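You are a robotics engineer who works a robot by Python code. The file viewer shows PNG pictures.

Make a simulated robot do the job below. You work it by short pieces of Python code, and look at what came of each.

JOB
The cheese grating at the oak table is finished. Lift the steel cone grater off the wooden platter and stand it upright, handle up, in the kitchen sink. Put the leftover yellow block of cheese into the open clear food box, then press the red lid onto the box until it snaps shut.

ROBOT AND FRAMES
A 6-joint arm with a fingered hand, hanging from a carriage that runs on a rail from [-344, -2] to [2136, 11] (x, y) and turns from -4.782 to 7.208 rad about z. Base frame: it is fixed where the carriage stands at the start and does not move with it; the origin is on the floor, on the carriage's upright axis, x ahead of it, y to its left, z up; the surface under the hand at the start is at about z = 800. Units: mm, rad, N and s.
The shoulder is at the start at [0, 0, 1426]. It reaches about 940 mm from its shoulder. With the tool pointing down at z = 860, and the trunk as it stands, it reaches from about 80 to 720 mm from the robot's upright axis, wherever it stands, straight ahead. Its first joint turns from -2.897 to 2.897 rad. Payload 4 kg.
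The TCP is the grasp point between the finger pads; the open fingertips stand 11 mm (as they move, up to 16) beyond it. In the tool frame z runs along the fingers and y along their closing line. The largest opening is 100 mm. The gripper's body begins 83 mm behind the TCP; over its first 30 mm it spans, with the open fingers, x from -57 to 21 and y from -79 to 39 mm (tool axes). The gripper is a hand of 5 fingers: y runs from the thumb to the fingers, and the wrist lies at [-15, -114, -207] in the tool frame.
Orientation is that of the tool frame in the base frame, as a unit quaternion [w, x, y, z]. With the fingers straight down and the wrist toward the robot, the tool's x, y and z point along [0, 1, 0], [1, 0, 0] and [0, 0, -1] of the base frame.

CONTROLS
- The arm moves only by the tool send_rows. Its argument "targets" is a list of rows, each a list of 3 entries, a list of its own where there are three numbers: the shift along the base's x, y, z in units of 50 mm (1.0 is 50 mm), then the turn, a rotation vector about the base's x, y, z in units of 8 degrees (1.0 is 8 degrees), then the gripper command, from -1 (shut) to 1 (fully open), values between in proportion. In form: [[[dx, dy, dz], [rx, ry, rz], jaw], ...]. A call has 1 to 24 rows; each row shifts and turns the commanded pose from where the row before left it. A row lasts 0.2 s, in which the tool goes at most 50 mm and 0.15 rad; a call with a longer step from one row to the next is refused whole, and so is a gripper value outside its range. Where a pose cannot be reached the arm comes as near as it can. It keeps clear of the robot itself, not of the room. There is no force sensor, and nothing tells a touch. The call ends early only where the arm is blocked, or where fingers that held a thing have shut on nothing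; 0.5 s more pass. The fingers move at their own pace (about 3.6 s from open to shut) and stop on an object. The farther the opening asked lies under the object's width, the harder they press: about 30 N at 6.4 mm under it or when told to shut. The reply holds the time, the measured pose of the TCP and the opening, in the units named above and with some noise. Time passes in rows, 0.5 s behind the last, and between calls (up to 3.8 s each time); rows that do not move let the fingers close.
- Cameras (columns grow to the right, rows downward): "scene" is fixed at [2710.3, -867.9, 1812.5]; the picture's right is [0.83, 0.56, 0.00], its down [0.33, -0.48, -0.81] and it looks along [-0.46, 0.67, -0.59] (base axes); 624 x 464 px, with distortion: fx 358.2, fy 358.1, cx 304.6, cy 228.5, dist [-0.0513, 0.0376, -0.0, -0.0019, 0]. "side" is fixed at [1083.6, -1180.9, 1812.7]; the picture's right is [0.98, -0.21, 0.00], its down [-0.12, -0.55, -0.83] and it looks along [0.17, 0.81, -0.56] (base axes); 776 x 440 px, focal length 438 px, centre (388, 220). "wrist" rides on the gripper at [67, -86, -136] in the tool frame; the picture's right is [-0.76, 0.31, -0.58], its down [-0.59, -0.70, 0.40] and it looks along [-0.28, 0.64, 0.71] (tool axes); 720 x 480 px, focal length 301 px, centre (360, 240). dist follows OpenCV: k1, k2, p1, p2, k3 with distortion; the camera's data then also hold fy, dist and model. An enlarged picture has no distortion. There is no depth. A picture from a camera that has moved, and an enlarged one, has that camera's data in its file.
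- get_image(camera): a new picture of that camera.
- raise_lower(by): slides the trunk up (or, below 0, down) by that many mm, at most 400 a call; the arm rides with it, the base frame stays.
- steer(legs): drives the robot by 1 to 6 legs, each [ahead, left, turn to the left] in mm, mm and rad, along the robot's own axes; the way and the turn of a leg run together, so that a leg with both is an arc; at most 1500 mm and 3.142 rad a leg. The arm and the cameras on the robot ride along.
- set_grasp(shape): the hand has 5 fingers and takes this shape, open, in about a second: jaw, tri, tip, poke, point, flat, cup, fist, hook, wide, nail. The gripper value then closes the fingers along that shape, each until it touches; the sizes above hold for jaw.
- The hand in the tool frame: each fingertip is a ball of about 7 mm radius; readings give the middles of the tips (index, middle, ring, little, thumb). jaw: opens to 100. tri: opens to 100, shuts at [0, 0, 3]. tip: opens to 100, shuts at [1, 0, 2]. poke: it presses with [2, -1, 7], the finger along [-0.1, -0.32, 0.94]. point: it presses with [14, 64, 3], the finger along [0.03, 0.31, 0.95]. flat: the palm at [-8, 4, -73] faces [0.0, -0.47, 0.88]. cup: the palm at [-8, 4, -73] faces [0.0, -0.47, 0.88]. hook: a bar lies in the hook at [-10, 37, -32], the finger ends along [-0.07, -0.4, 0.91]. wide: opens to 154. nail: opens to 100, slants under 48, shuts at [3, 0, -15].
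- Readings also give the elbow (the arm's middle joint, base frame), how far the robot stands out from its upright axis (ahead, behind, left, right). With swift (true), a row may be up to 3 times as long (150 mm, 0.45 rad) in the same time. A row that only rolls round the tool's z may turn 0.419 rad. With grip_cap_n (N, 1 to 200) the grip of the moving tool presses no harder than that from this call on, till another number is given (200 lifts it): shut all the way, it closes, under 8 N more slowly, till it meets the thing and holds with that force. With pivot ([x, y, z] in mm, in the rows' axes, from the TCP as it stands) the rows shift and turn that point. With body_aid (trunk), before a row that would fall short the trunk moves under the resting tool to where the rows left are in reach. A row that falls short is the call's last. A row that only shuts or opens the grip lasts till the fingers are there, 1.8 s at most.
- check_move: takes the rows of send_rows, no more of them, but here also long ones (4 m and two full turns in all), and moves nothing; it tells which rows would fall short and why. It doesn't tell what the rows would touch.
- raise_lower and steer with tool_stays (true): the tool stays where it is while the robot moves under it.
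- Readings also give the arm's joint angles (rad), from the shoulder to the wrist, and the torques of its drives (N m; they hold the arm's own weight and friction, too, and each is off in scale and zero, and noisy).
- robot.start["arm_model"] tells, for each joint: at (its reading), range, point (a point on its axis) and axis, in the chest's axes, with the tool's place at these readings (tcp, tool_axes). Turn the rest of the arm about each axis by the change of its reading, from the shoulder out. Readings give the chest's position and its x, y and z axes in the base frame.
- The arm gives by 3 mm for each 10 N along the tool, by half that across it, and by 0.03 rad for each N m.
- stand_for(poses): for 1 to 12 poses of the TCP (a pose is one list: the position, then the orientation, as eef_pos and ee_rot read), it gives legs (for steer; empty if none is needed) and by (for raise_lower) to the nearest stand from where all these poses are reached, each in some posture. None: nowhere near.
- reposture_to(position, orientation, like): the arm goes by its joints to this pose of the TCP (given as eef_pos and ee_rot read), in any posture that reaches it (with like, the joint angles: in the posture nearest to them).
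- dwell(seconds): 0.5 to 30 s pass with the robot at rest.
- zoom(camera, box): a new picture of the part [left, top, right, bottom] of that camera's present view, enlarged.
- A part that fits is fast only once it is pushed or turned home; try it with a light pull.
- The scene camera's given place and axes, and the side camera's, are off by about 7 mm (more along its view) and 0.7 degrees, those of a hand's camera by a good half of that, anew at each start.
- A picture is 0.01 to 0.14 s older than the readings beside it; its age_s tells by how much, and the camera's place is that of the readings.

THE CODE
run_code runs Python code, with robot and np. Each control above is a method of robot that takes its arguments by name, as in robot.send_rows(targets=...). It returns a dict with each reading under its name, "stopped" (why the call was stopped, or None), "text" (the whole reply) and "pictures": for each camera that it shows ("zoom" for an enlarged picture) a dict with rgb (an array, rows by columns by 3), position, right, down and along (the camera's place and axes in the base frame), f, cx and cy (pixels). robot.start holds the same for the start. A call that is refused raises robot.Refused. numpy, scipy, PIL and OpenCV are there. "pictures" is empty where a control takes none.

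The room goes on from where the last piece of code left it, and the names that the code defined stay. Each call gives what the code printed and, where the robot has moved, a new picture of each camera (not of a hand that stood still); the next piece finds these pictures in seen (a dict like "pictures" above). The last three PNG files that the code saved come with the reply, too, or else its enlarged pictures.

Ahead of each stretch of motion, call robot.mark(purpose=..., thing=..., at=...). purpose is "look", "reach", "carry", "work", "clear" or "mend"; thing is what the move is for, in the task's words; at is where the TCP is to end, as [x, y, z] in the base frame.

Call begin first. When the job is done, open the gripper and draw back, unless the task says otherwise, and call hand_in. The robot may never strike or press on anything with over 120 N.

Request:
begin()

```text
The code runs in /workdir/runs/start0.
time_s: 0.0
eef_pos: [481.9, 64.1, 1120.2]
ee_rot: [0.0, 0.707, 0.707, 0.0]
grip_width: 100.0
shape: jaw
fingertips: [[5.8, 55.1, -0.2], [-11.0, 56.5, 4.3], [-27.9, 57.2, 0.3], [-43.3, 53.0, -20.7], [-0.1, -57.6, 2.7]]
joint angles: [-0.093, 0.309, 0.0, 2.21, -0.183, -1.88, 0.25]
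joint torques: [0.35, 18.56, -0.56, 5.3, 0.09, 1.2, 0.07]
elbow: [153.1, 16.9, 1086.7]
trunk travel left (down, up): [-379.0, 221.0]
robot x, y, heading: [-2.0, -2.8, -0.001]
stands out: [552.0, 94.0, 148.0, 94.0]
chest position: [-0.6, -0.0, 1426.2]
chest axes: [[1.0, 0.0, 0.0], [0.0, 1.0, 0.0], [0.0, 0.0, 1.0]]
at 0 s; pictures: scene, wrist, side
```

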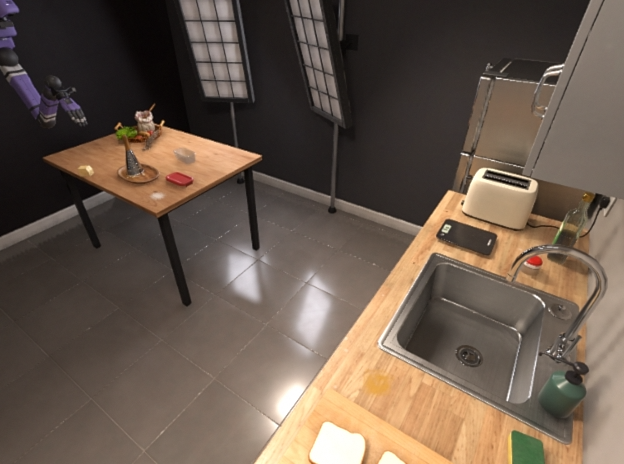

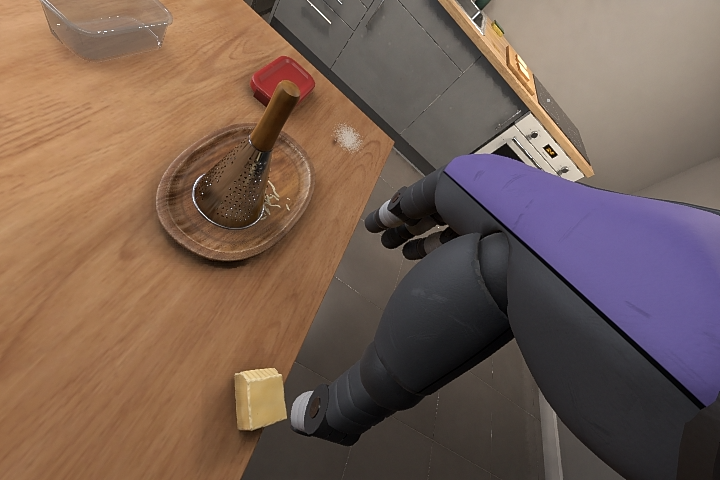

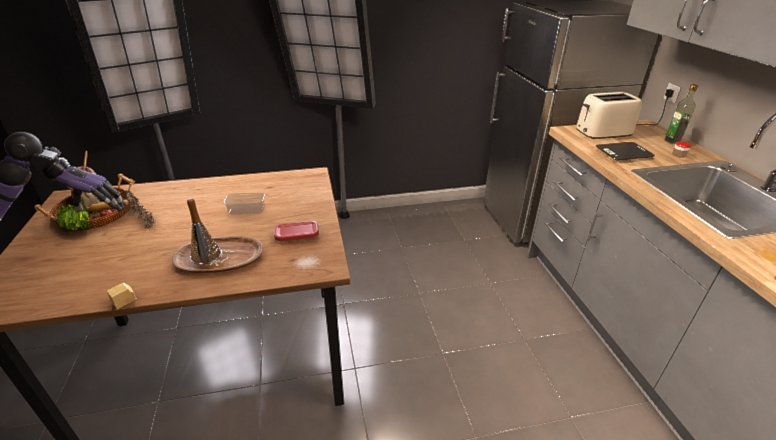

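```python
import json
from PIL import Image
s=robot.start
print(s.keys())
print(s['arm_model'])
for k,p in s['pictures'].items():
    print(k,{a:b for a,b in p.items() if a!='rgb'})
z1=robot.zoom(camera='side',box=[160,180,290,280])
z2=robot.zoom(camera='side',box=[210,175,340,275])
z3=robot.zoom(camera='side',box=[70,255,180,335])
print({a:b for a,b in z1['pictures']['zoom'].items() if a!='rgb'}, z1['pictures']['zoom']['rgb'].shape)
```

```text
dict_keys(['stopped', 'text', 'time_s', 'eef_pos', 'ee_rot', 'grip_width', 'shape', 'fingertips', 'joint angles', 'joint torques', 'elbow', 'trunk travel left (down, up)', 'robot x, y, heading', 'stands out', 'chest position', 'chest axes', 'pictures', 'arm_model'])
{'at': [-0.0925, 0.3084, 0.0, 2.20924, -0.18361, -1.87885, 0.24923], 'range': [[-2.86234, 2.86234], [-1.15192, 2.16421], [0.0, 0.0], [0.03491, 2.56563], [-1.46608, 1.46608], [-2.00713, 2.00713], [-3.00197, 3.00197]], 'point': [[0.0, 0.0, 102.8], [0.0, 0.0, 0.0], [33.7, 3.1, -106.1], [147.8, 13.7, -342.3], [323.3, 30.0, -161.5], [366.7, 48.3, -99.2], [408.8, 48.4, -155.1]], 'axis': [[0.0, 0.0, -1.0], [0.0924, -0.9957, 0.0], [0.0, 0.0, 0.0], [0.0924, -0.9957, 0.0], [0.8081, 0.075, -0.5842], [0.1971, -0.9691, 0.1482], [0.6018, 0.0002, -0.7987]], 'slides': [False, False, False, False, False, False, False], 'tcp': [480.9, 63.4, -306.1], 'tool_axes': [[-0.0001, 1.0, 0.0002], [1.0, 0.0001, -0.0001], [-0.0001, 0.0002, -1.0]]}
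scene {'position': array([2710.3, -867.9, 1812.5]), 'right': array([0.8264, 0.563 , 0.    ]), 'down': array([ 0.3301, -0.4846, -0.8101]), 'along': array([-0.4561,  0.6695, -0.5864]), 'f': 358.2, 'cx': 304.6, 'cy': 228.5, 'fy': 358.1, 'dist': array([-0.0513,  0.0376, -0.    , -0.0019,  0.    ]), 'model': 'radial', 'age_s': 0.09}
wrist {'position': array([ 395.4,  128. , 1255.6]), 'right': array([ 0.3058, -0.7573,  0.5769]), 'down': array([-0.7032, -0.5882, -0.3994]), 'along': array([ 0.6419, -0.2836, -0.7125]), 'f': 300.6, 'cx': 360.0, 'cy': 240.0, 'age_s': 0.036}
side {'position': array([ 1083.6, -1180.9,  1812.7]), 'right': array([ 0.9787, -0.2053,  0.    ]), 'down': array([-0.1152, -0.549 , -0.8278]), 'along': array([ 0.17  ,  0.8102, -0.561 ]), 'f': 438.4, 'cx': 388.0, 'cy': 220.0, 'age_s': 0.076}
{'position': array([ 1083.6, -1180.9,  1812.7]), 'right': array([ 0.9787, -0.2053,  0.    ]), 'down': array([-0.1152, -0.549 , -0.8278]), 'along': array([ 0.17  ,  0.8102, -0.561 ]), 'f': 1929.0, 'cx': 1105.2, 'cy': 176.0, 'age_s': 0.076} (440, 776, 3)
at 0 s; pictures: 002_zoom.png, 003_zoom.png, 004_zoom.png
```

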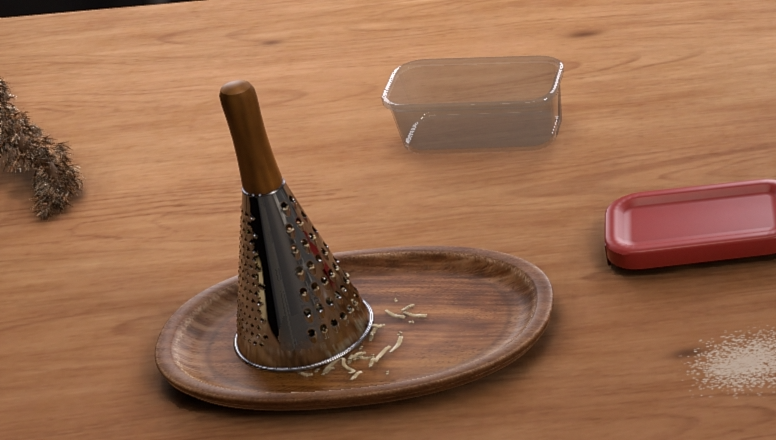

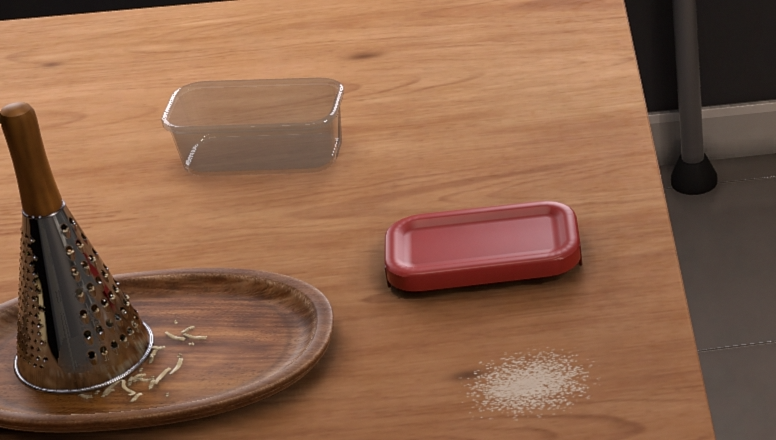

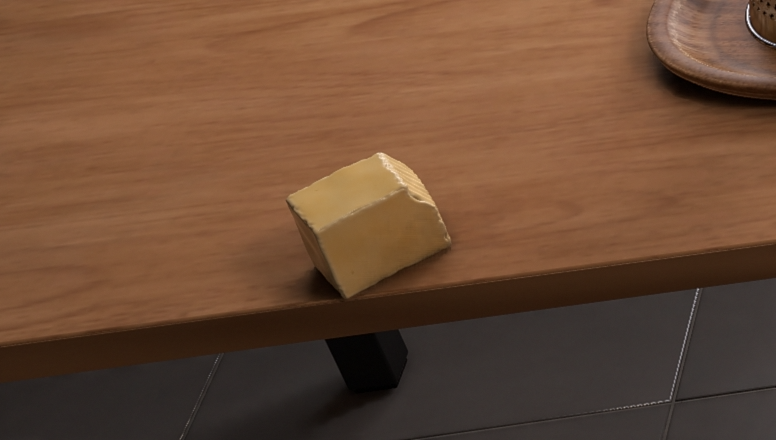

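```python
def Z(cam,box):
    r=robot.zoom(camera=cam,box=box); return r['pictures']['zoom']
S1=z1['pictures']['zoom'];S2=z2['pictures']['zoom'];S3=z3['pictures']['zoom']
W1=Z('wrist',[130,50,400,270])
W2=Z('wrist',[20,0,200,120])
W3=Z('wrist',[190,350,340,450])
for W in (W1,W2,W3):print({a:b for a,b in W.items() if a!='rgb'},W['rgb'].shape)
```

```text
{'position': array([ 395.4,  128. , 1255.6]), 'right': array([ 0.3058, -0.7573,  0.5769]), 'down': array([-0.7032, -0.5882, -0.3994]), 'along': array([ 0.6419, -0.2836, -0.7125]), 'f': 655.9, 'cx': 567.3, 'cy': 414.5, 'age_s': 0.036} (480, 720, 3)
{'position': array([ 395.4,  128. , 1255.6]), 'right': array([ 0.3058, -0.7573,  0.5769]), 'down': array([-0.7032, -0.5882, -0.3994]), 'along': array([ 0.6419, -0.2836, -0.7125]), 'f': 1202.4, 'cx': 1360.0, 'cy': 960.0, 'age_s': 0.036} (480, 720, 3)
{'position': array([ 395.4,  128. , 1255.6]), 'right': array([ 0.3058, -0.7573,  0.5769]), 'down': array([-0.7032, -0.5882, -0.3994]), 'along': array([ 0.6419, -0.2836, -0.7125]), 'f': 1442.9, 'cx': 816.0, 'cy': -528.0, 'age_s': 0.036} (480, 720, 3)
at 0 s; pictures: 005_zoom.png, 006_zoom.png, 007_zoom.png
```

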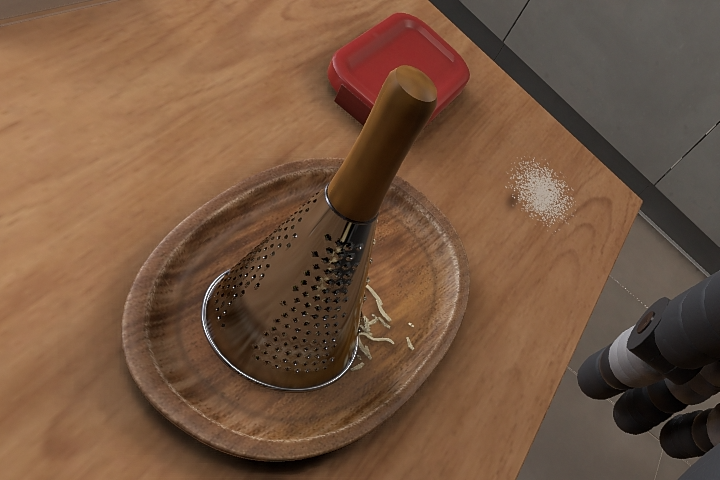

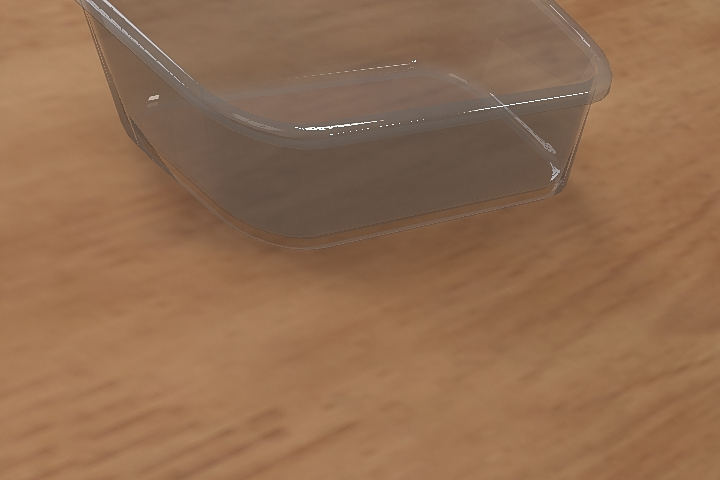

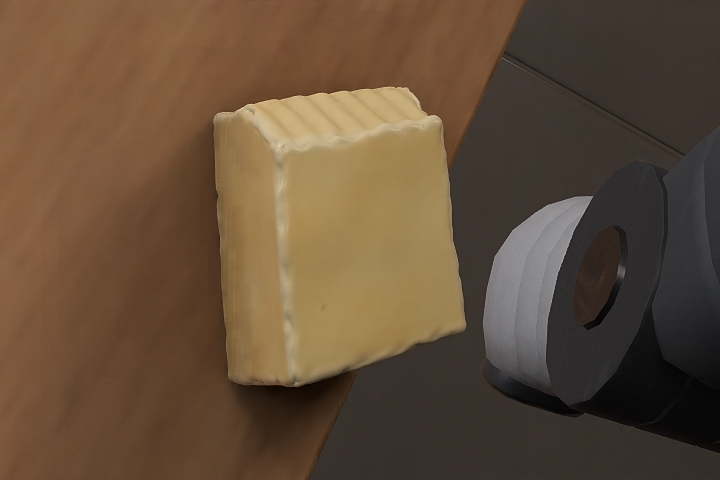

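```python
C1=Z('scene',[100,120,204,198])
C2=Z('scene',[40,130,144,208])
C3=Z('scene',[360,230,624,450])
for W in (C1,C2,C3):print({a:b for a,b in W.items() if a!='rgb'},W['rgb'].shape)
```

```text
{'position': array([2710.3, -867.9, 1812.5]), 'right': array([0.8264, 0.563 , 0.    ]), 'down': array([ 0.3301, -0.4846, -0.8101]), 'along': array([-0.4561,  0.6695, -0.5864]), 'f': 2069.5, 'cx': 1201.2, 'cy': 635.0, 'age_s': 0.09} (458, 624, 3)
{'position': array([2710.3, -867.9, 1812.5]), 'right': array([0.8264, 0.563 , 0.    ]), 'down': array([ 0.3301, -0.4846, -0.8101]), 'along': array([-0.4561,  0.6695, -0.5864]), 'f': 2071.7, 'cx': 1554.5, 'cy': 578.1, 'age_s': 0.09} (458, 624, 3)
{'position': array([2710.3, -867.9, 1812.5]), 'right': array([0.8264, 0.563 , 0.    ]), 'down': array([ 0.3301, -0.4846, -0.8101]), 'along': array([-0.4561,  0.6695, -0.5864]), 'f': 731.5, 'cx': -46.9, 'cy': -3.2, 'age_s': 0.09} (458, 624, 3)
at 0 s; pictures: 008_zoom.png, 009_zoom.png, 010_zoom.png
```

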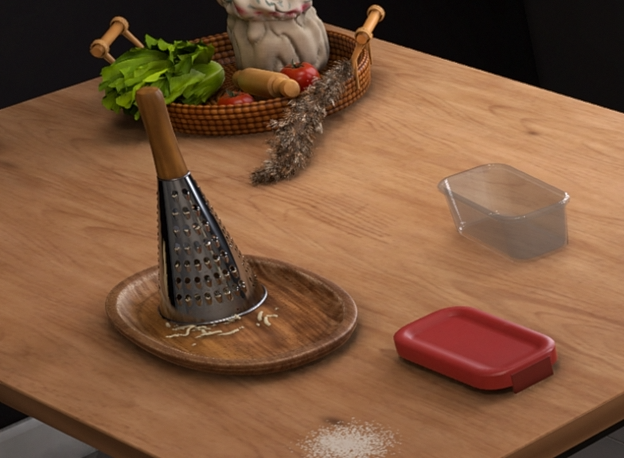

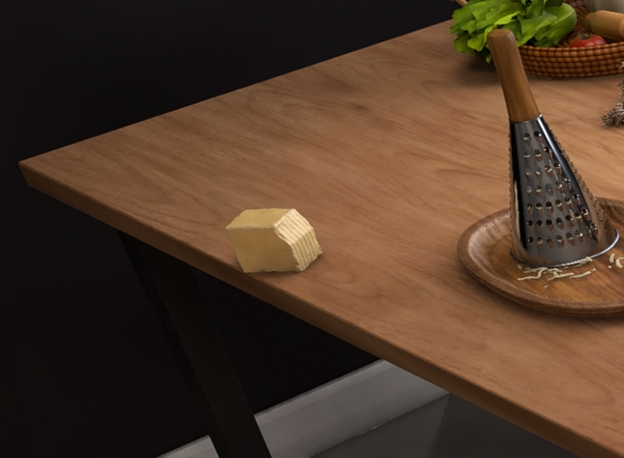

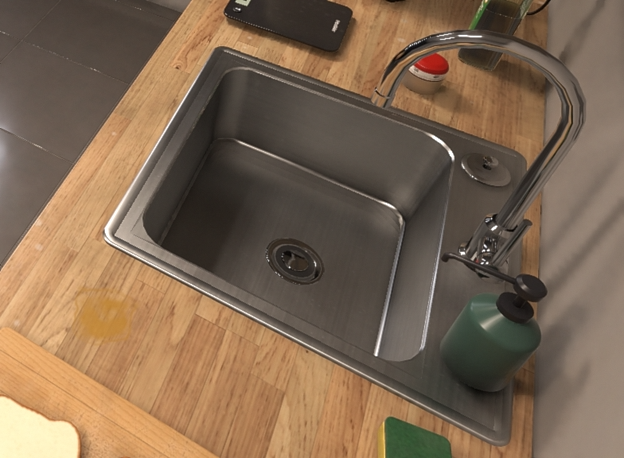

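```python
import cv2
from scipy.spatial.transform import Rotation as Rot
np.set_printoptions(precision=1,suppress=True,linewidth=160)
def ray(P,uv):
    u,v=uv
    if 'dist' in P and P.get('dist') is not None:
        K=np.array([[P['f'],0,P['cx']],[0,P.get('fy',P['f']),P['cy']],[0,0,1]])
        x,y=cv2.undistortPoints(np.array([[[u,v]]],float),K,np.array(P['dist'],float))[0,0]
    else:
        x=(u-P['cx'])/P['f'];y=(v-P['cy'])/P['f']
    d=np.array(P['along'])+x*np.array(P['right'])+y*np.array(P['down'])
    return np.array(P['position'],float),d/np.linalg.norm(d)
def onz(P,uv,z):
    o,d=ray(P,uv);return o+d*(z-o[2])/d[2]
def tri(*obs):
    A=np.zeros((3,3));b=np.zeros(3);rs=[ray(P,uv) for P,uv in obs]
    for o,d in rs:
        M=np.eye(3)-np.outer(d,d);A+=M;b+=M@o
    X=np.linalg.solve(A,b)
    return X,[round(float(np.linalg.norm(np.cross(X-o,d))),1) for o,d in rs]
def proj(P,X):
    X=np.atleast_2d(X)-np.array(P['position'])
    x=X@np.array(P['right']);y=X@np.array(P['down']);z=X@np.array(P['along'])
    x=x/z;y=y/z
    if 'dist' in P and P.get('dist') is not None:
        k1,k2,p1,p2,k3=P['dist'];r2=x*x+y*y;c=1+k1*r2+k2*r2**2+k3*r2**3
        x,y=x*c+2*p1*x*y+p2*(r2+2*x*x),y*c+p1*(r2+2*y*y)+2*p2*x*y
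    return np.c_[P['cx']+P['f']*x,P['cy']+P.get('fy',P['f'])*y]
P0=s['pictures']
print('handle top',tri((S1,(236,87)),(W1,(415,83)),(C1,(149,91))))
print('handle top s-c',tri((S1,(236,87)),(C1,(149,91))))
print('handle top s-w',tri((S1,(236,87)),(W1,(415,83))))
print('handle bottom',tri((S1,(263,186)),(W1,(352,200)),(C1,(173,174))))
print('base ctr',tri((S1,(304,330)),(W1,(283,325)),(C1,(213,297))))
print('table corner',tri((P0['side'],(350,279)),(W1,(642,201)),(P0['scene'],(157,213.5))))
print('cheese top corner',tri((S3,(288,198)),(W3,(294,384)),(C2,(244,211))))
print('cheese top corner2',tri((S3,(316,233)),(W3,(465,328)),(C2,(227,228))))
print('cheese top corner3',tri((S3,(380,153)),(W3,(280,148)),(C2,(294,209))))
print('cheese top corner4',tri((S3,(407,188)),(W3,(440,120)),(C2,(274,226))))
print('salt',tri((S2,(528,382)),(W1,(541,191)),(C1,(348,442))))
S4=Z('side',[610,110,776,260])
```

```text
handle top (array([ 698. ,  193. , 1038.7]), [7.5, 5.7, 7.5])
handle top s-c (array([ 686.5,  206. , 1029.4]), [1.8, 1.8])
handle top s-w (array([ 693.5,  187.6, 1045. ]), [3.1, 3.1])
handle bottom (array([696.4, 192.3, 948. ]), [7.4, 5.2, 6.4])
base ctr (array([693.8, 193.9, 802.7]), [6.6, 4.8, 6.9])
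table corner (array([1197.8,  -26.9,  790. ]), [9.2, 7.6, 8.5])
cheese top corner (array([426.5,   2.4, 845. ]), [5.1, 7.5, 9.9])
cheese top corner2 (array([452.2, -31.4, 846. ]), [5.6, 8.5, 11.6])
cheese top corner3 (array([468.4,  33.2, 845.4]), [5.6, 7.3, 9.9])
cheese top corner4 (array([492. ,  -1.8, 846.1]), [5.2, 7.5, 10.2])
salt (array([1054.8,   90.4,  794.7]), [7.4, 5.7, 6.4])
at 0 s; pictures: 011_zoom.png
```

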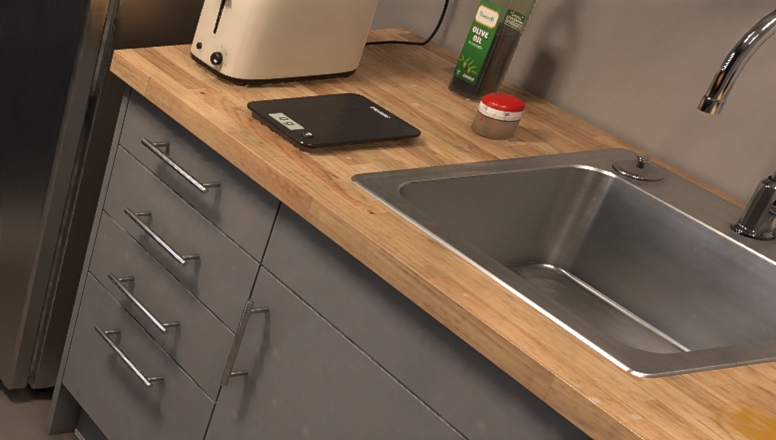

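```python
H1=Z('side',[0,125,150,225])
H2=Z('scene',[10,60,114,138])
H3=Z('wrist',[270,150,510,470])
def Rq(q): return Rot.from_quat([q[1],q[2],q[3],q[0]]).as_matrix()
def tips(r):
    return np.array(r['eef_pos'])+np.array(r['fingertips'])@Rq(r['ee_rot']).T
T0=tips(s);print(T0)
for H in (H1,H2,H3):print(proj(H,T0))
```

```text
[[ 537.    69.9 1120.4]
 [ 538.4   53.1 1115.9]
 [ 539.1   36.2 1119.9]
 [ 534.9   20.8 1140.9]
 [ 424.3   64.  1117.5]]
[[540.3 343.4]
 [537.7 361.8]
 [529.6 369.9]
 [504.7 356. ]
 [356.5 370. ]]
[[433.7 363.1]
 [419.2 372.7]
 [400.9 373.8]
 [374.3 356. ]
 [368.3 346. ]]
[[335.6 109.8]
 [357.1 133.5]
 [388.8 150. ]
 [443.9 159.1]
 [240.4 376.9]]
at 0 s; pictures: 012_zoom.png, 013_zoom.png, 014_zoom.png
```

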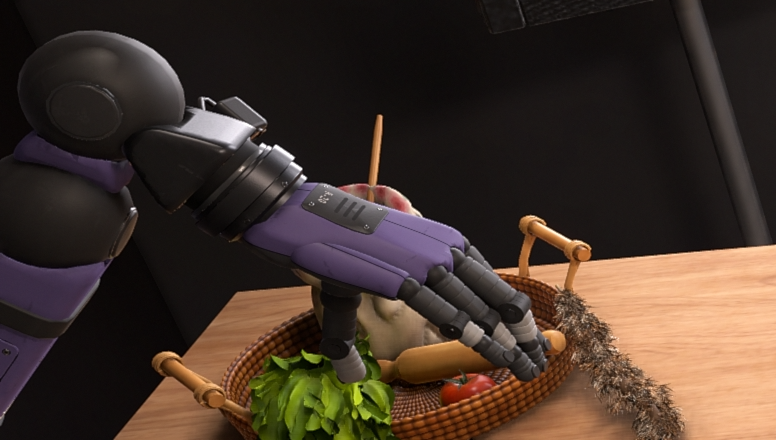

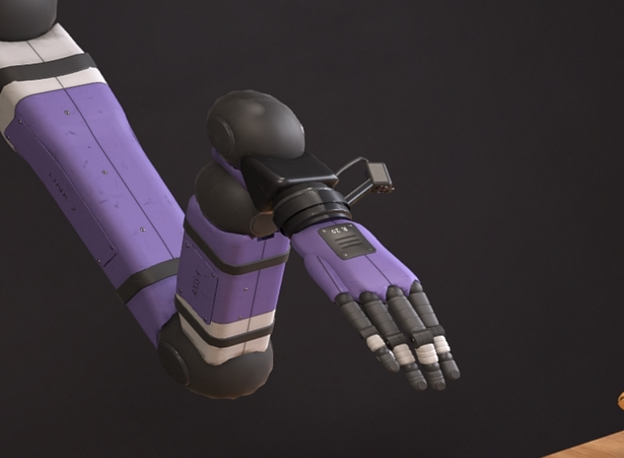

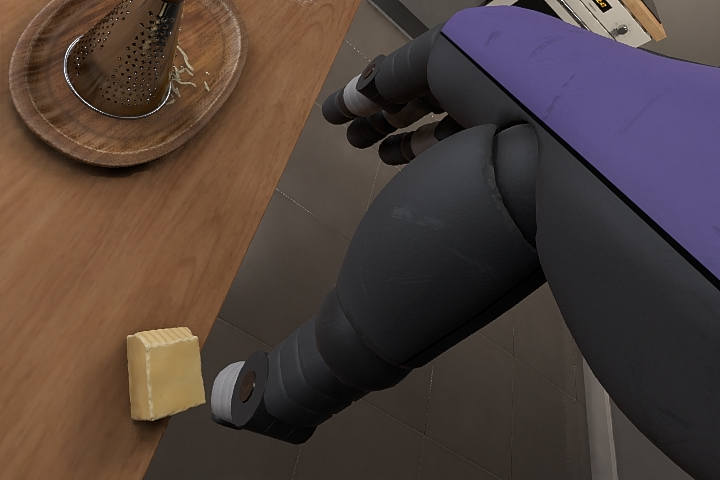

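```python
SB=Z('side',[213,184,277,220])
SL=Z('side',[265,212,329,248])
CL=Z('scene',[160,142,204,190])
for W in (SB,SL,CL):print({a:b for a,b in W.items() if a in('f','cx','cy')},W['rgb'].shape)
```

```text
{'f': 5315.7, 'cx': 2121.9, 'cy': 438.2} (440, 776, 3)
{'f': 5315.7, 'cx': 1491.4, 'cy': 98.8} (440, 776, 3)
{'f': 3379.1, 'cx': 1474.7, 'cy': 822.7} (458, 624, 3)
at 0 s; pictures: 015_zoom.png, 016_zoom.png, 017_zoom.png
```

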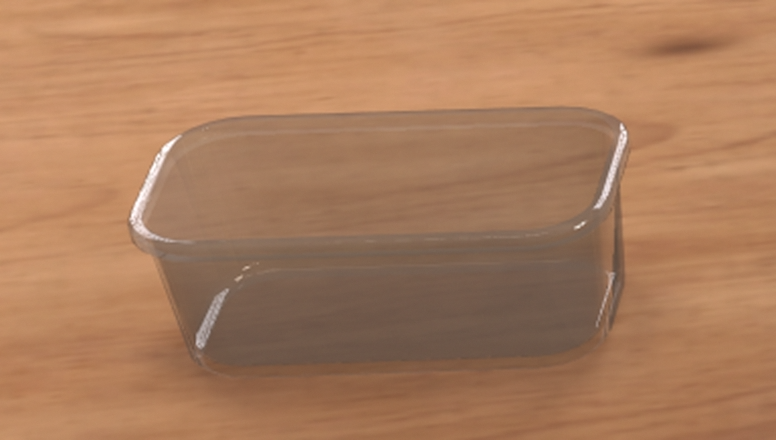

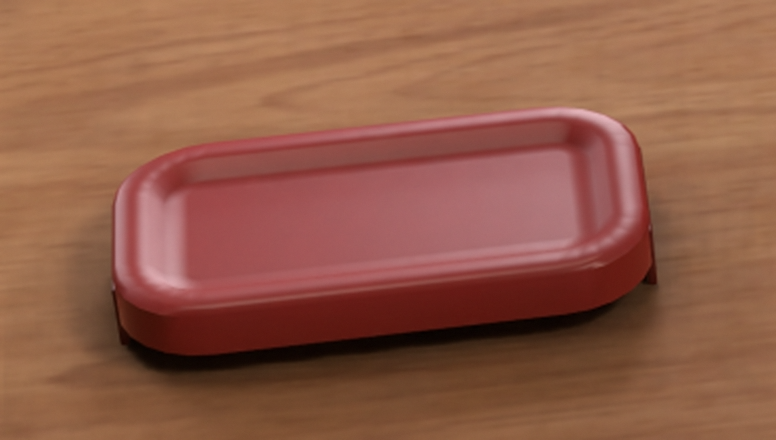

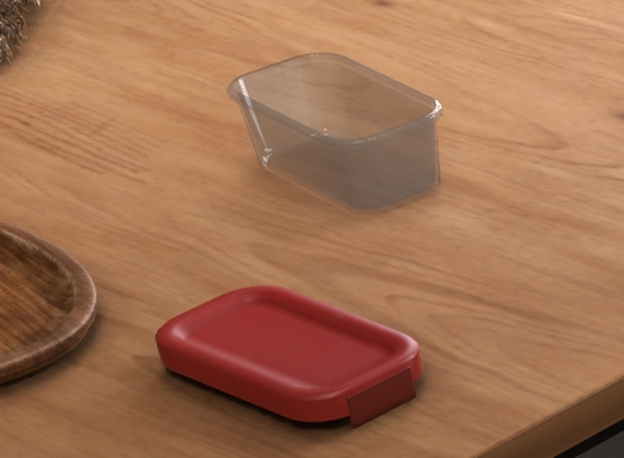

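```python
WL=Z('wrist',[235,45,335,115])
WH=Z('wrist',[215,75,335,160])
WF=Z('wrist',[350,190,470,270])
for W in (WL,WH,WF):print({a:b for a,b in W.items() if a in('f','cx','cy')},W['rgb'].shape)
print(proj(WF,T0))
```

```text
{'f': 2061.3, 'cx': 874.3, 'cy': 1337.1} (480, 720, 3)
{'f': 1697.5, 'cx': 840.0, 'cy': 931.8} (480, 720, 3)
{'f': 1803.6, 'cx': 60.0, 'cy': 300.0} (480, 720, 3)
[[ 142.4  199.1]
 [ 228.5  294. ]
 [ 355.2  360. ]
 [ 575.8  396.3]
 [-238.6 1267.6]]
at 0 s; pictures: 018_zoom.png, 019_zoom.png, 020_zoom.png
```

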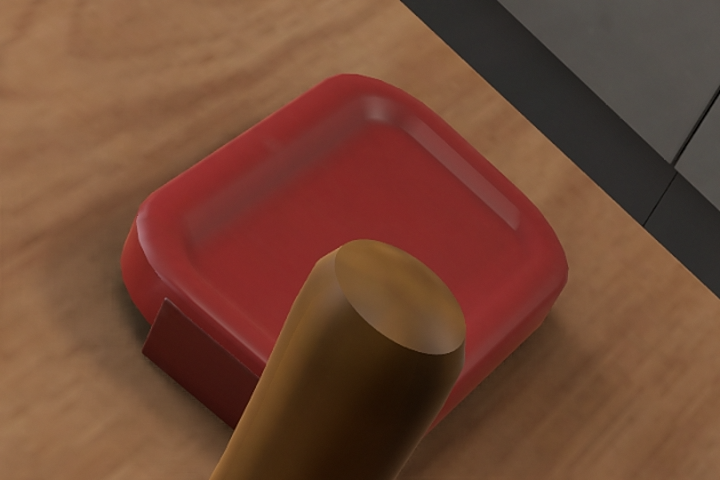

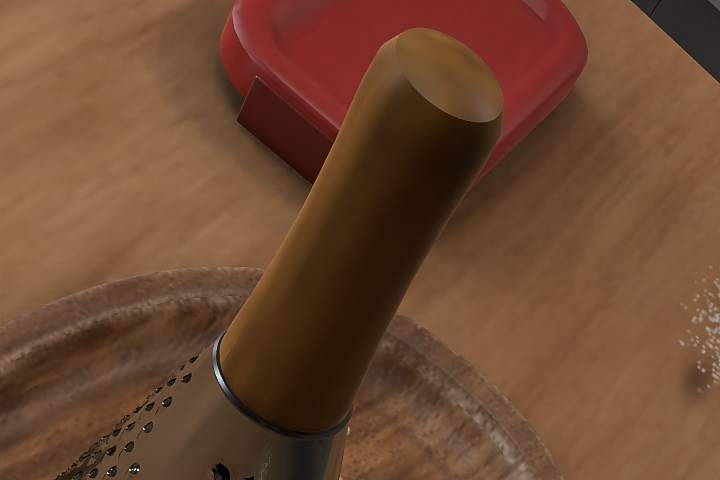

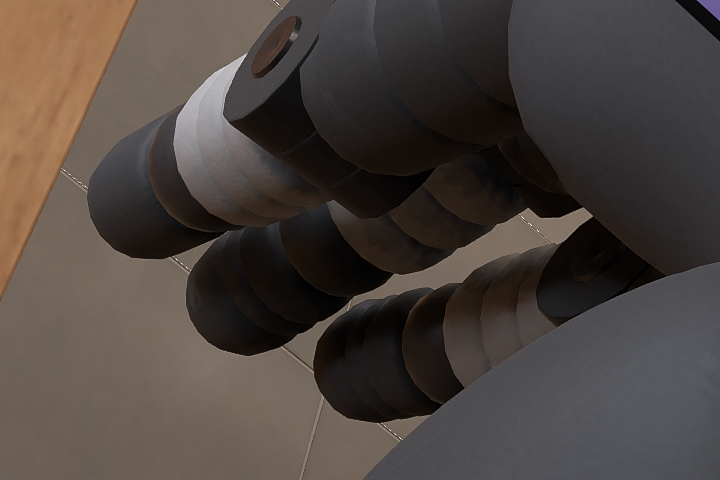

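```python
def ortho(Ps,x0,x1,y0,y1,z,res=1.0):
    xs=np.arange(x0,x1,res);ys=np.arange(y1,y0,-res)
    X,Y=np.meshgrid(xs,ys);pts=np.c_[X.ravel(),Y.ravel(),np.full(X.size,z)]
    out=np.zeros(X.shape+(3,),np.uint8)
    if isinstance(Ps,dict):Ps=[Ps]
    for P in Ps:
        uv=proj(P,pts).astype(np.float32);h,w=P['rgb'].shape[:2]
        dep=(pts-P['position'])@P['along']
        m=((uv[:,0]>1)&(uv[:,0]<w-1)&(uv[:,1]>1)&(uv[:,1]<h-1)&(dep>0)).reshape(X.shape)
        im=cv2.remap(P['rgb'],uv[:,0].reshape(X.shape)-0.5,uv[:,1].reshape(X.shape)-0.5,cv2.INTER_CUBIC)
        out[m]=im[m]
    return out
def mosaic(cam,l,t,r,b,w,h):
    out=[]
    for y in np.linspace(t,b-h,max(1,int(np.ceil((b-t-h)/(h*0.9)))+1)):
        for x in np.linspace(l,r-w,max(1,int(np.ceil((r-l-w)/(w*0.9)))+1)):
            out.append(Z(cam,[int(x),int(y),int(x+w),int(y+h)]))
    return out
MS=mosaic('side',0,160,360,335,176,100)
MC=mosaic('scene',35,115,270,222,124,92)
MW=mosaic('wrist',0,0,400,480,360,240)
print(len(MS),len(MC),len(MW))
for n,M in (('s',MS),('c',MC),('w',MW)):
    Image.fromarray(ortho(M,100,1260,-80,800,800)).save(f'o_{n}.png')
```

```text
6 4 6
at 0 s; pictures: o_s.png, o_c.png, o_w.png
```

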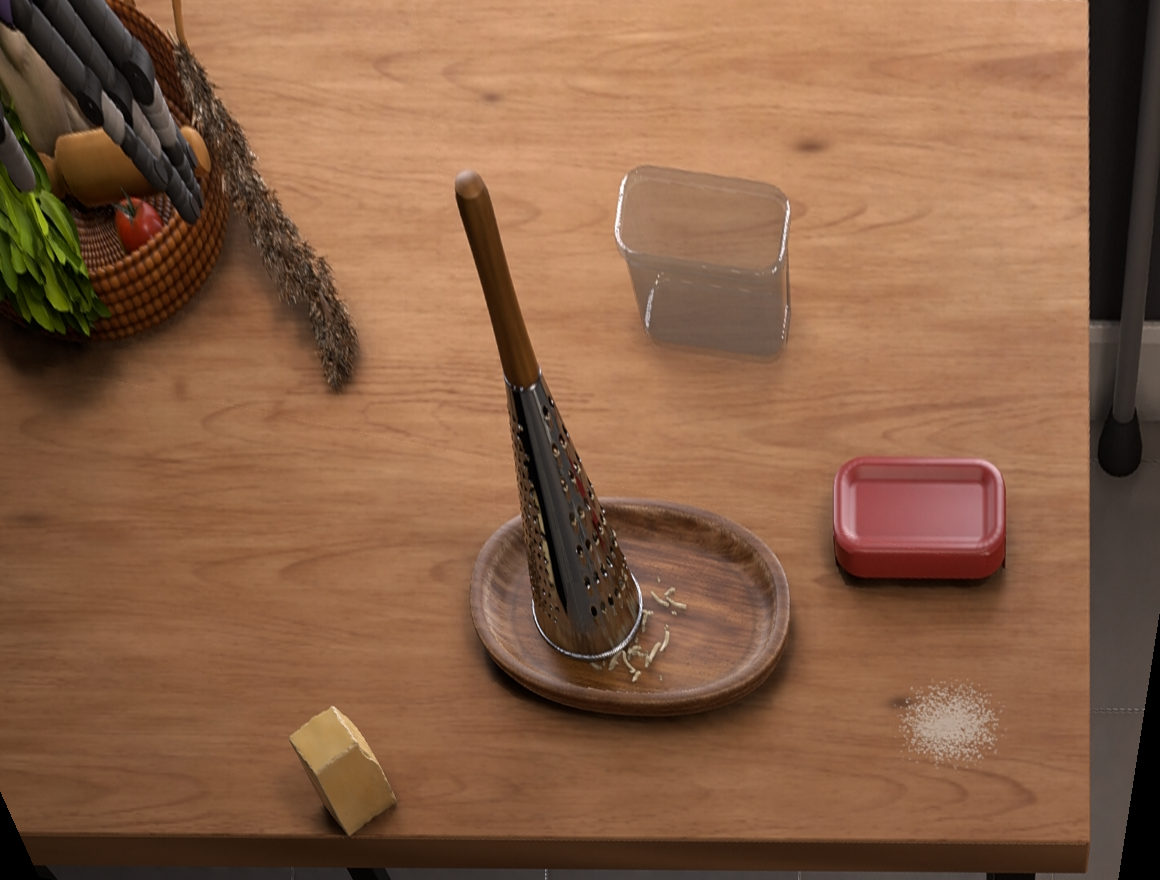

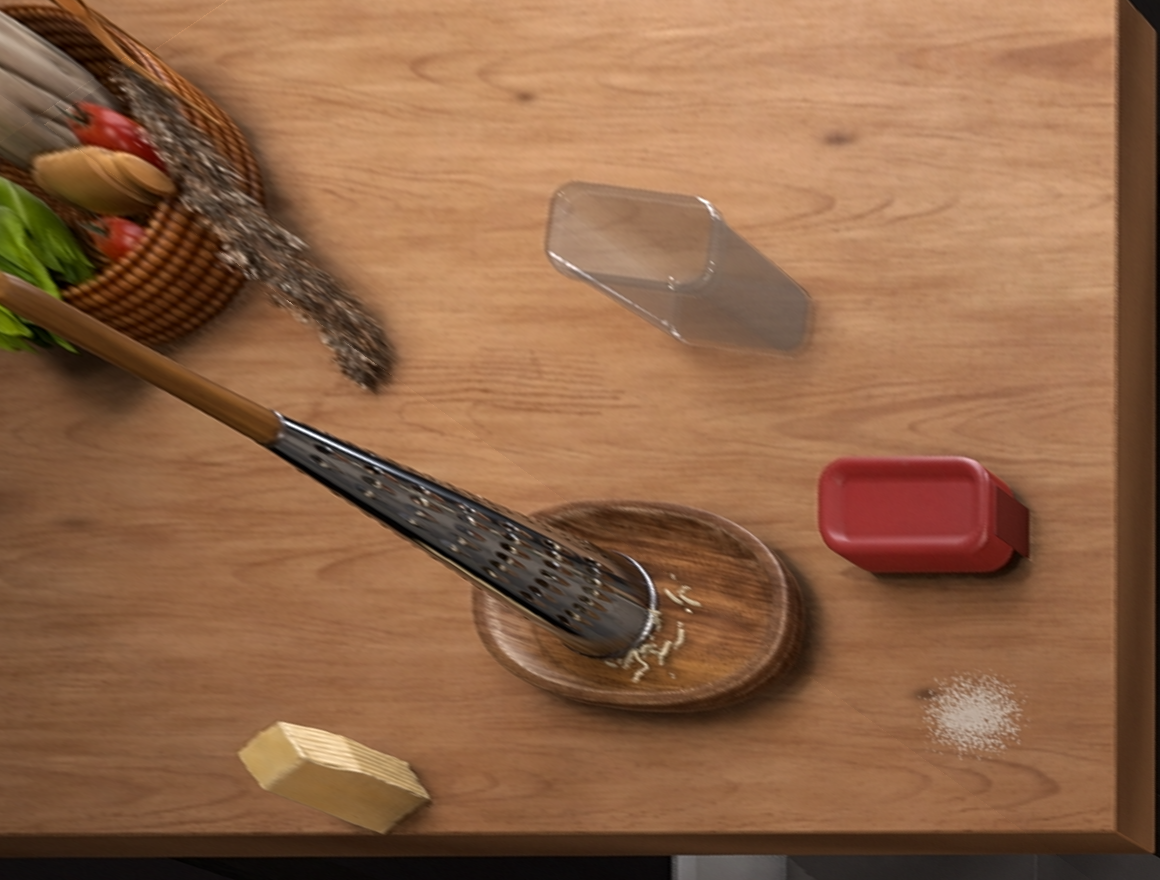

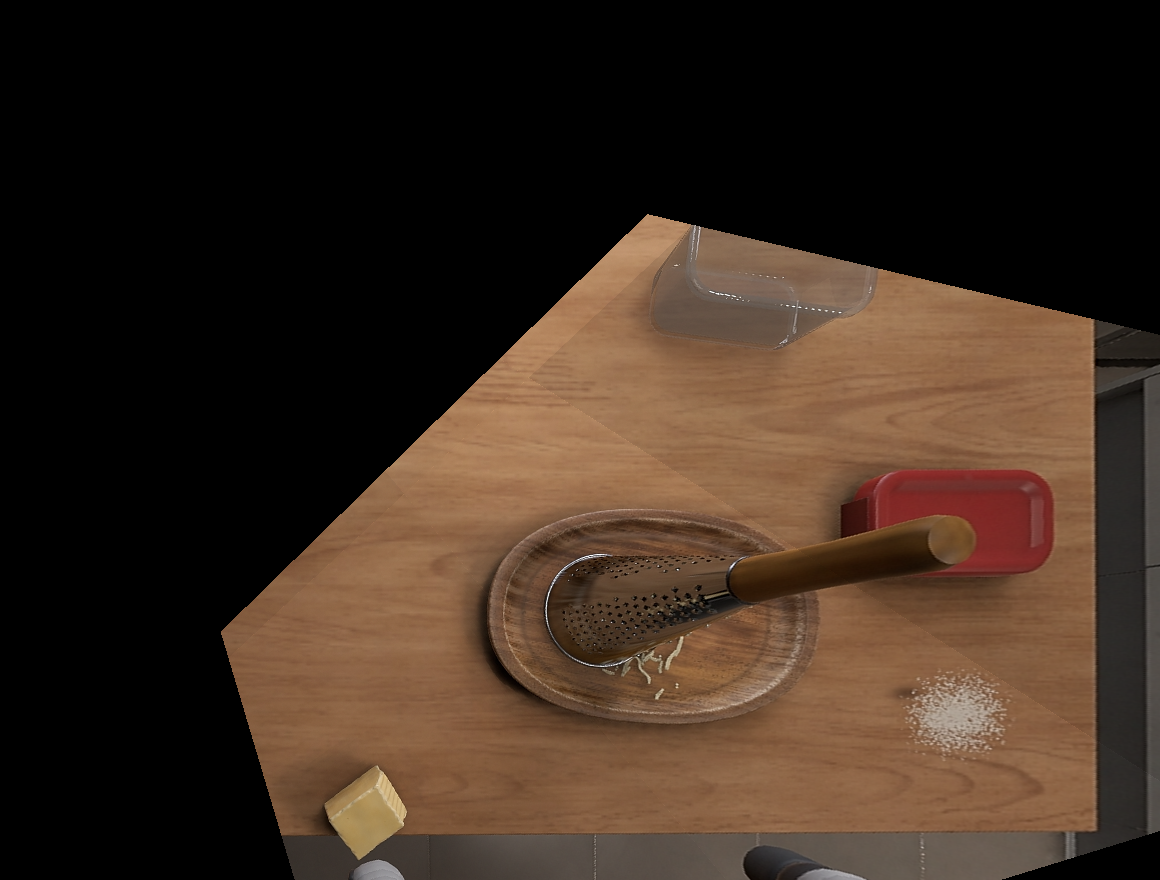

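```python
from scipy.optimize import least_squares
from scipy.sparse import lil_matrix
def hp(im,s1=1.5,s2=10):
    g=cv2.cvtColor(im,cv2.COLOR_RGB2GRAY).astype(np.float32)
    return cv2.GaussianBlur(g,(0,0),s1)-cv2.GaussianBlur(g,(0,0),s2)
def woodmask(im):
    h=cv2.cvtColor(cv2.GaussianBlur(im,(0,0),1.5),cv2.COLOR_RGB2HSV)
    return (h[...,0]>7)&(h[...,0]<17)&(h[...,1]>85)&(h[...,2]>95)
def match(A,B,x0,y1,z,res=1.0,hw=35,sr=38,step=45,thr=0.6,excl=[]):
    a=hp(A);b=hp(B);ma=woodmask(A);mb=woodmask(B);out=[]
    H,W=a.shape
    for v in range(hw+sr,H-hw-sr,step):
        for u in range(hw+sr,W-hw-sr,step):
            X=x0+u*res;Y=y1-v*res
            if any(e[0]-hw*res<X<e[1]+hw*res and e[2]-hw*res<Y<e[3]+hw*res for e in excl):continue
            if ma[v-hw-8:v+hw+9,u-hw-8:u+hw+9].mean()<0.999:continue
            r=cv2.matchTemplate(b[v-hw-sr:v+hw+sr+1,u-hw-sr:u+hw+sr+1],a[v-hw:v+hw+1,u-hw:u+hw+1],cv2.TM_CCOEFF_NORMED)
            _,mx,_,(i,j)=cv2.minMaxLoc(r)
            if mx<thr or i in(0,2*sr) or j in (0,2*sr):continue
            di=0.5*(r[j,i-1]-r[j,i+1])/(r[j,i-1]-2*r[j,i]+r[j,i+1]);dj=0.5*(r[j-1,i]-r[j+1,i])/(r[j-1,i]-2*r[j,i]+r[j+1,i])
            u2=u+i-sr;v2=v+j-sr
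            if mb[max(0,v2-hw-8):v2+hw+9,max(0,u2-hw-8):u2+hw+9].mean()<0.999:continue
            out.append((np.array([X,Y,z]),np.array([x0+(u2+di)*res,y1-(v2+dj)*res,z]),mx))
    return out
Os,Oc,Ow=[ortho(M,50,1300,-130,900,800) for M in (MS,MC,MW)]
ex=[(560,920,70,310)]
msc=match(Os,Oc,50,900,800,excl=ex);msw=match(Os,Ow,50,900,800,excl=ex,step=25,thr=0.55)
print(len(msc),len(msw))
for m in msw:print(m[0],m[1]-m[0],round(m[2],2))
for m in msc[::6]:print(m[0],m[1]-m[0],round(m[2],2))
MS2=mosaic('side',530,100,776,300,150,85)
MC2=mosaic('scene',300,160,610,464,170,126)
for n,M in (('s',MS2),('c',MC2)):
    Image.fromarray(ortho(M,2100,3000,-500,900,900,1.3)).save(f'o_{n}.png')
```

```text
91 69
[998. 427. 800.] [ 4.3 16.4  0. ] 0.93
[1023.  427.  800.] [ 4.8 16.8  0. ] 0.94
[1048.  427.  800.] [ 4.7 17.2  0. ] 0.95
[1073.  427.  800.] [ 5.4 17.5  0. ] 0.94
[1098.  427.  800.] [ 5.4 17.8  0. ] 0.89
[1123.  427.  800.] [-11.2  16.9   0. ] 0.58
[723. 402. 800.] [ 1.7 12.   0. ] 0.94
[748. 402. 800.] [ 1.8 12.6  0. ] 0.95
[773. 402. 800.] [ 2.1 13.1  0. ] 0.94
[798. 402. 800.] [ 2.2 13.4  0. ] 0.94
[823. 402. 800.] [ 2.8 13.7  0. ] 0.95
[948. 402. 800.] [ 4.8 15.6  0. ] 0.96
[973. 402. 800.] [ 4.9 15.8  0. ] 0.97
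[998. 402. 800.] [ 4.5 16.1  0. ] 0.97
[1023.  402.  800.] [ 4.3 16.3  0. ] 0.96
[1048.  402.  800.] [ 5.3 16.7  0. ] 0.96
[1073.  402.  800.] [ 5.2 17.   0. ] 0.95
[1098.  402.  800.] [ 4.9 17.3  0. ] 0.9
[1123.  402.  800.] [ 5.8 18.   0. ] 0.85
[723. 377. 800.] [ 1.4 11.6  0. ] 0.79
[748. 377. 800.] [ 2.2 12.1  0. ] 0.9
[773. 377. 800.] [ 2.4 12.6  0. ] 0.93
[798. 377. 800.] [ 2.3 12.8  0. ] 0.95
[823. 377. 800.] [ 2.4 13.1  0. ] 0.96
[848. 377. 800.] [ 2.5 13.5  0. ] 0.95
[873. 377. 800.] [ 2.8 13.8  0. ] 0.97
[898. 377. 800.] [ 2.7 14.1  0. ] 0.96
[748. 352. 800.] [ 2.2 11.5  0. ] 0.79
[773. 352. 800.] [ 2.6 11.9  0. ] 0.87
[798. 352. 800.] [ 2.9 12.3  0. ] 0.93
[823. 352. 800.] [ 2.6 12.6  0. ] 0.95
[848. 352. 800.] [ 2.8 13.1  0. ] 0.97
[873. 352. 800.] [ 3.2 13.4  0. ] 0.97
[498. 277. 800.] [25.3  6.9  0. ] 0.68
[523. 277. 800.] [1.1 6.5 0. ] 0.92
[498. 252. 800.] [1.1 6.  0. ] 0.93
[523. 252. 800.] [0.5 6.2 0. ] 0.97
[473. 227. 800.] [-0.1  5.2  0. ] 0.93
[498. 227. 800.] [0.3 5.6 0. ] 0.96
[523. 227. 800.] [0.4 5.9 0. ] 0.98
[448. 202. 800.] [0.1 4.1 0. ] 0.93
[473. 202. 800.] [0.2 4.4 0. ] 0.96
[498. 202. 800.] [0.2 4.9 0. ] 0.97
[523. 202. 800.] [0.4 5.2 0. ] 0.97
[423. 177. 800.] [0.2 3.3 0. ] 0.93
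[448. 177. 800.] [-0.1  3.8  0. ] 0.97
[473. 177. 800.] [0.1 4.1 0. ] 0.97
[498. 177. 800.] [0.7 4.5 0. ] 0.97
[523. 177. 800.] [0.6 4.8 0. ] 0.97
[398. 152. 800.] [0.2 2.4 0. ] 0.93
[423. 152. 800.] [0.  2.9 0. ] 0.96
[448. 152. 800.] [0.4 3.4 0. ] 0.96
[473. 152. 800.] [0.2 3.7 0. ] 0.97
[498. 152. 800.] [0.8 4.2 0. ] 0.97
[523. 152. 800.] [0.5 4.6 0. ] 0.96
[973. 152. 800.] [ 4.9 10.7  0. ] 0.88
[498. 127. 800.] [0.8 3.4 0. ] 0.95
[523. 127. 800.] [0.9 3.8 0. ] 0.96
[523. 102. 800.] [1.1 3.3 0. ] 0.94
[523.  77. 800.] [1.1 2.9 0. ] 0.94
[548.  27. 800.] [2.5 2.1 0. ] 0.92
[573.  27. 800.] [2.2 2.4 0. ] 0.95
[598.  27. 800.] [2.5 2.9 0. ] 0.97
[623.  27. 800.] [2.7 3.3 0. ] 0.96
[848.  27. 800.] [4.5 6.4 0. ] 0.92
[873.  27. 800.] [4.7 6.8 0. ] 0.95
[898.  27. 800.] [5.1 7.2 0. ] 0.94
[923.  27. 800.] [4.7 7.6 0. ] 0.94
[948.  27. 800.] [5.2 7.9 0. ] 0.97
[483. 737. 800.] [36.5 -1.7  0. ] 0.97
[753. 737. 800.] [30.8  3.9  0. ] 0.97
[1023.  737.  800.] [27.4  9.5  0. ] 0.9
[618. 692. 800.] [33.2  1.   0. ] 0.98
[888. 692. 800.] [28.9  6.7  0. ] 0.94
[438. 647. 800.] [36.9 -2.2  0. ] 0.9
[1023.  647.  800.] [27.1  9.2  0. ] 0.96
[1023.  602.  800.] [27.   9.1  0. ] 0.96
[1068.  557.  800.] [26.3 10.   0. ] 0.95
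[1068.  512.  800.] [25.9  9.9  0. ] 0.96
[1068.  467.  800.] [25.8  9.7  0. ] 0.97
[1068.  422.  800.] [26.2  9.6  0. ] 0.97
[393. 242. 800.] [36.3 -0.7  0. ] 0.93
[1023.  152.  800.] [24.7  8.9  0. ] 0.93
[708.  17. 800.] [29.2  5.2  0. ] 0.95
[978.  17. 800.] [24.8  8.4  0. ] 0.93
at 0 s; pictures: o_s.png, o_c.png
```

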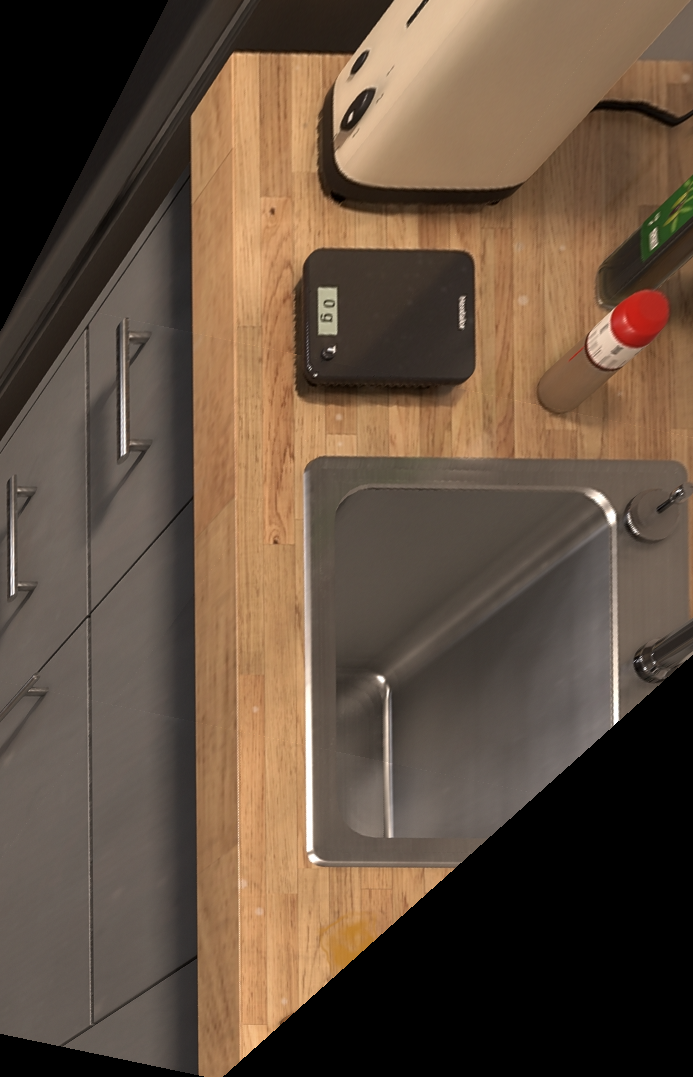

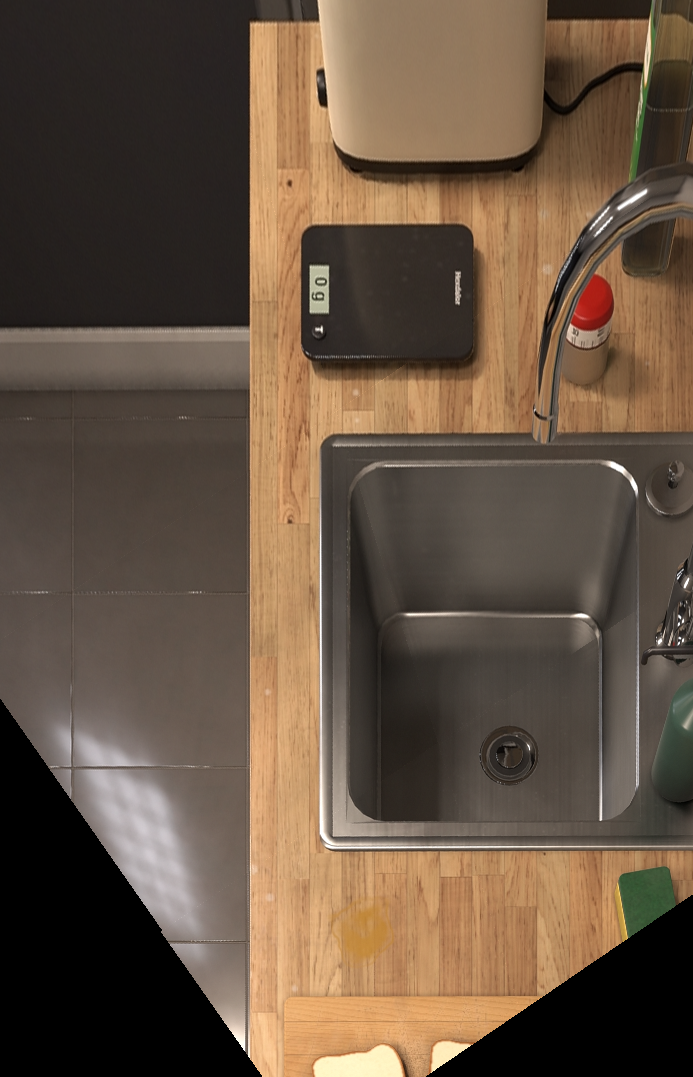

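```python
MS3=mosaic('side',150,190,720,440,220,125)
MC3=mosaic('scene',0,190,420,464,200,148)
for n,M in (('s',MS3),('c',MC3)):
    Image.fromarray(np.clip(ortho(M,0,2600,-800,1800,0,2.5).astype(float)*1.6,0,255).astype(np.uint8)).save(f'o_{n}.png')
MW3=mosaic('wrist',230,130,600,480,240,160)
Image.fromarray(np.clip(ortho(MW3,0,2600,-800,1800,0,2.5).astype(float)*1.8,0,255).astype(np.uint8)).save(f'o_w.png')
```

```text
at 0 s; pictures: o_s.png, o_c.png, o_w.png
```

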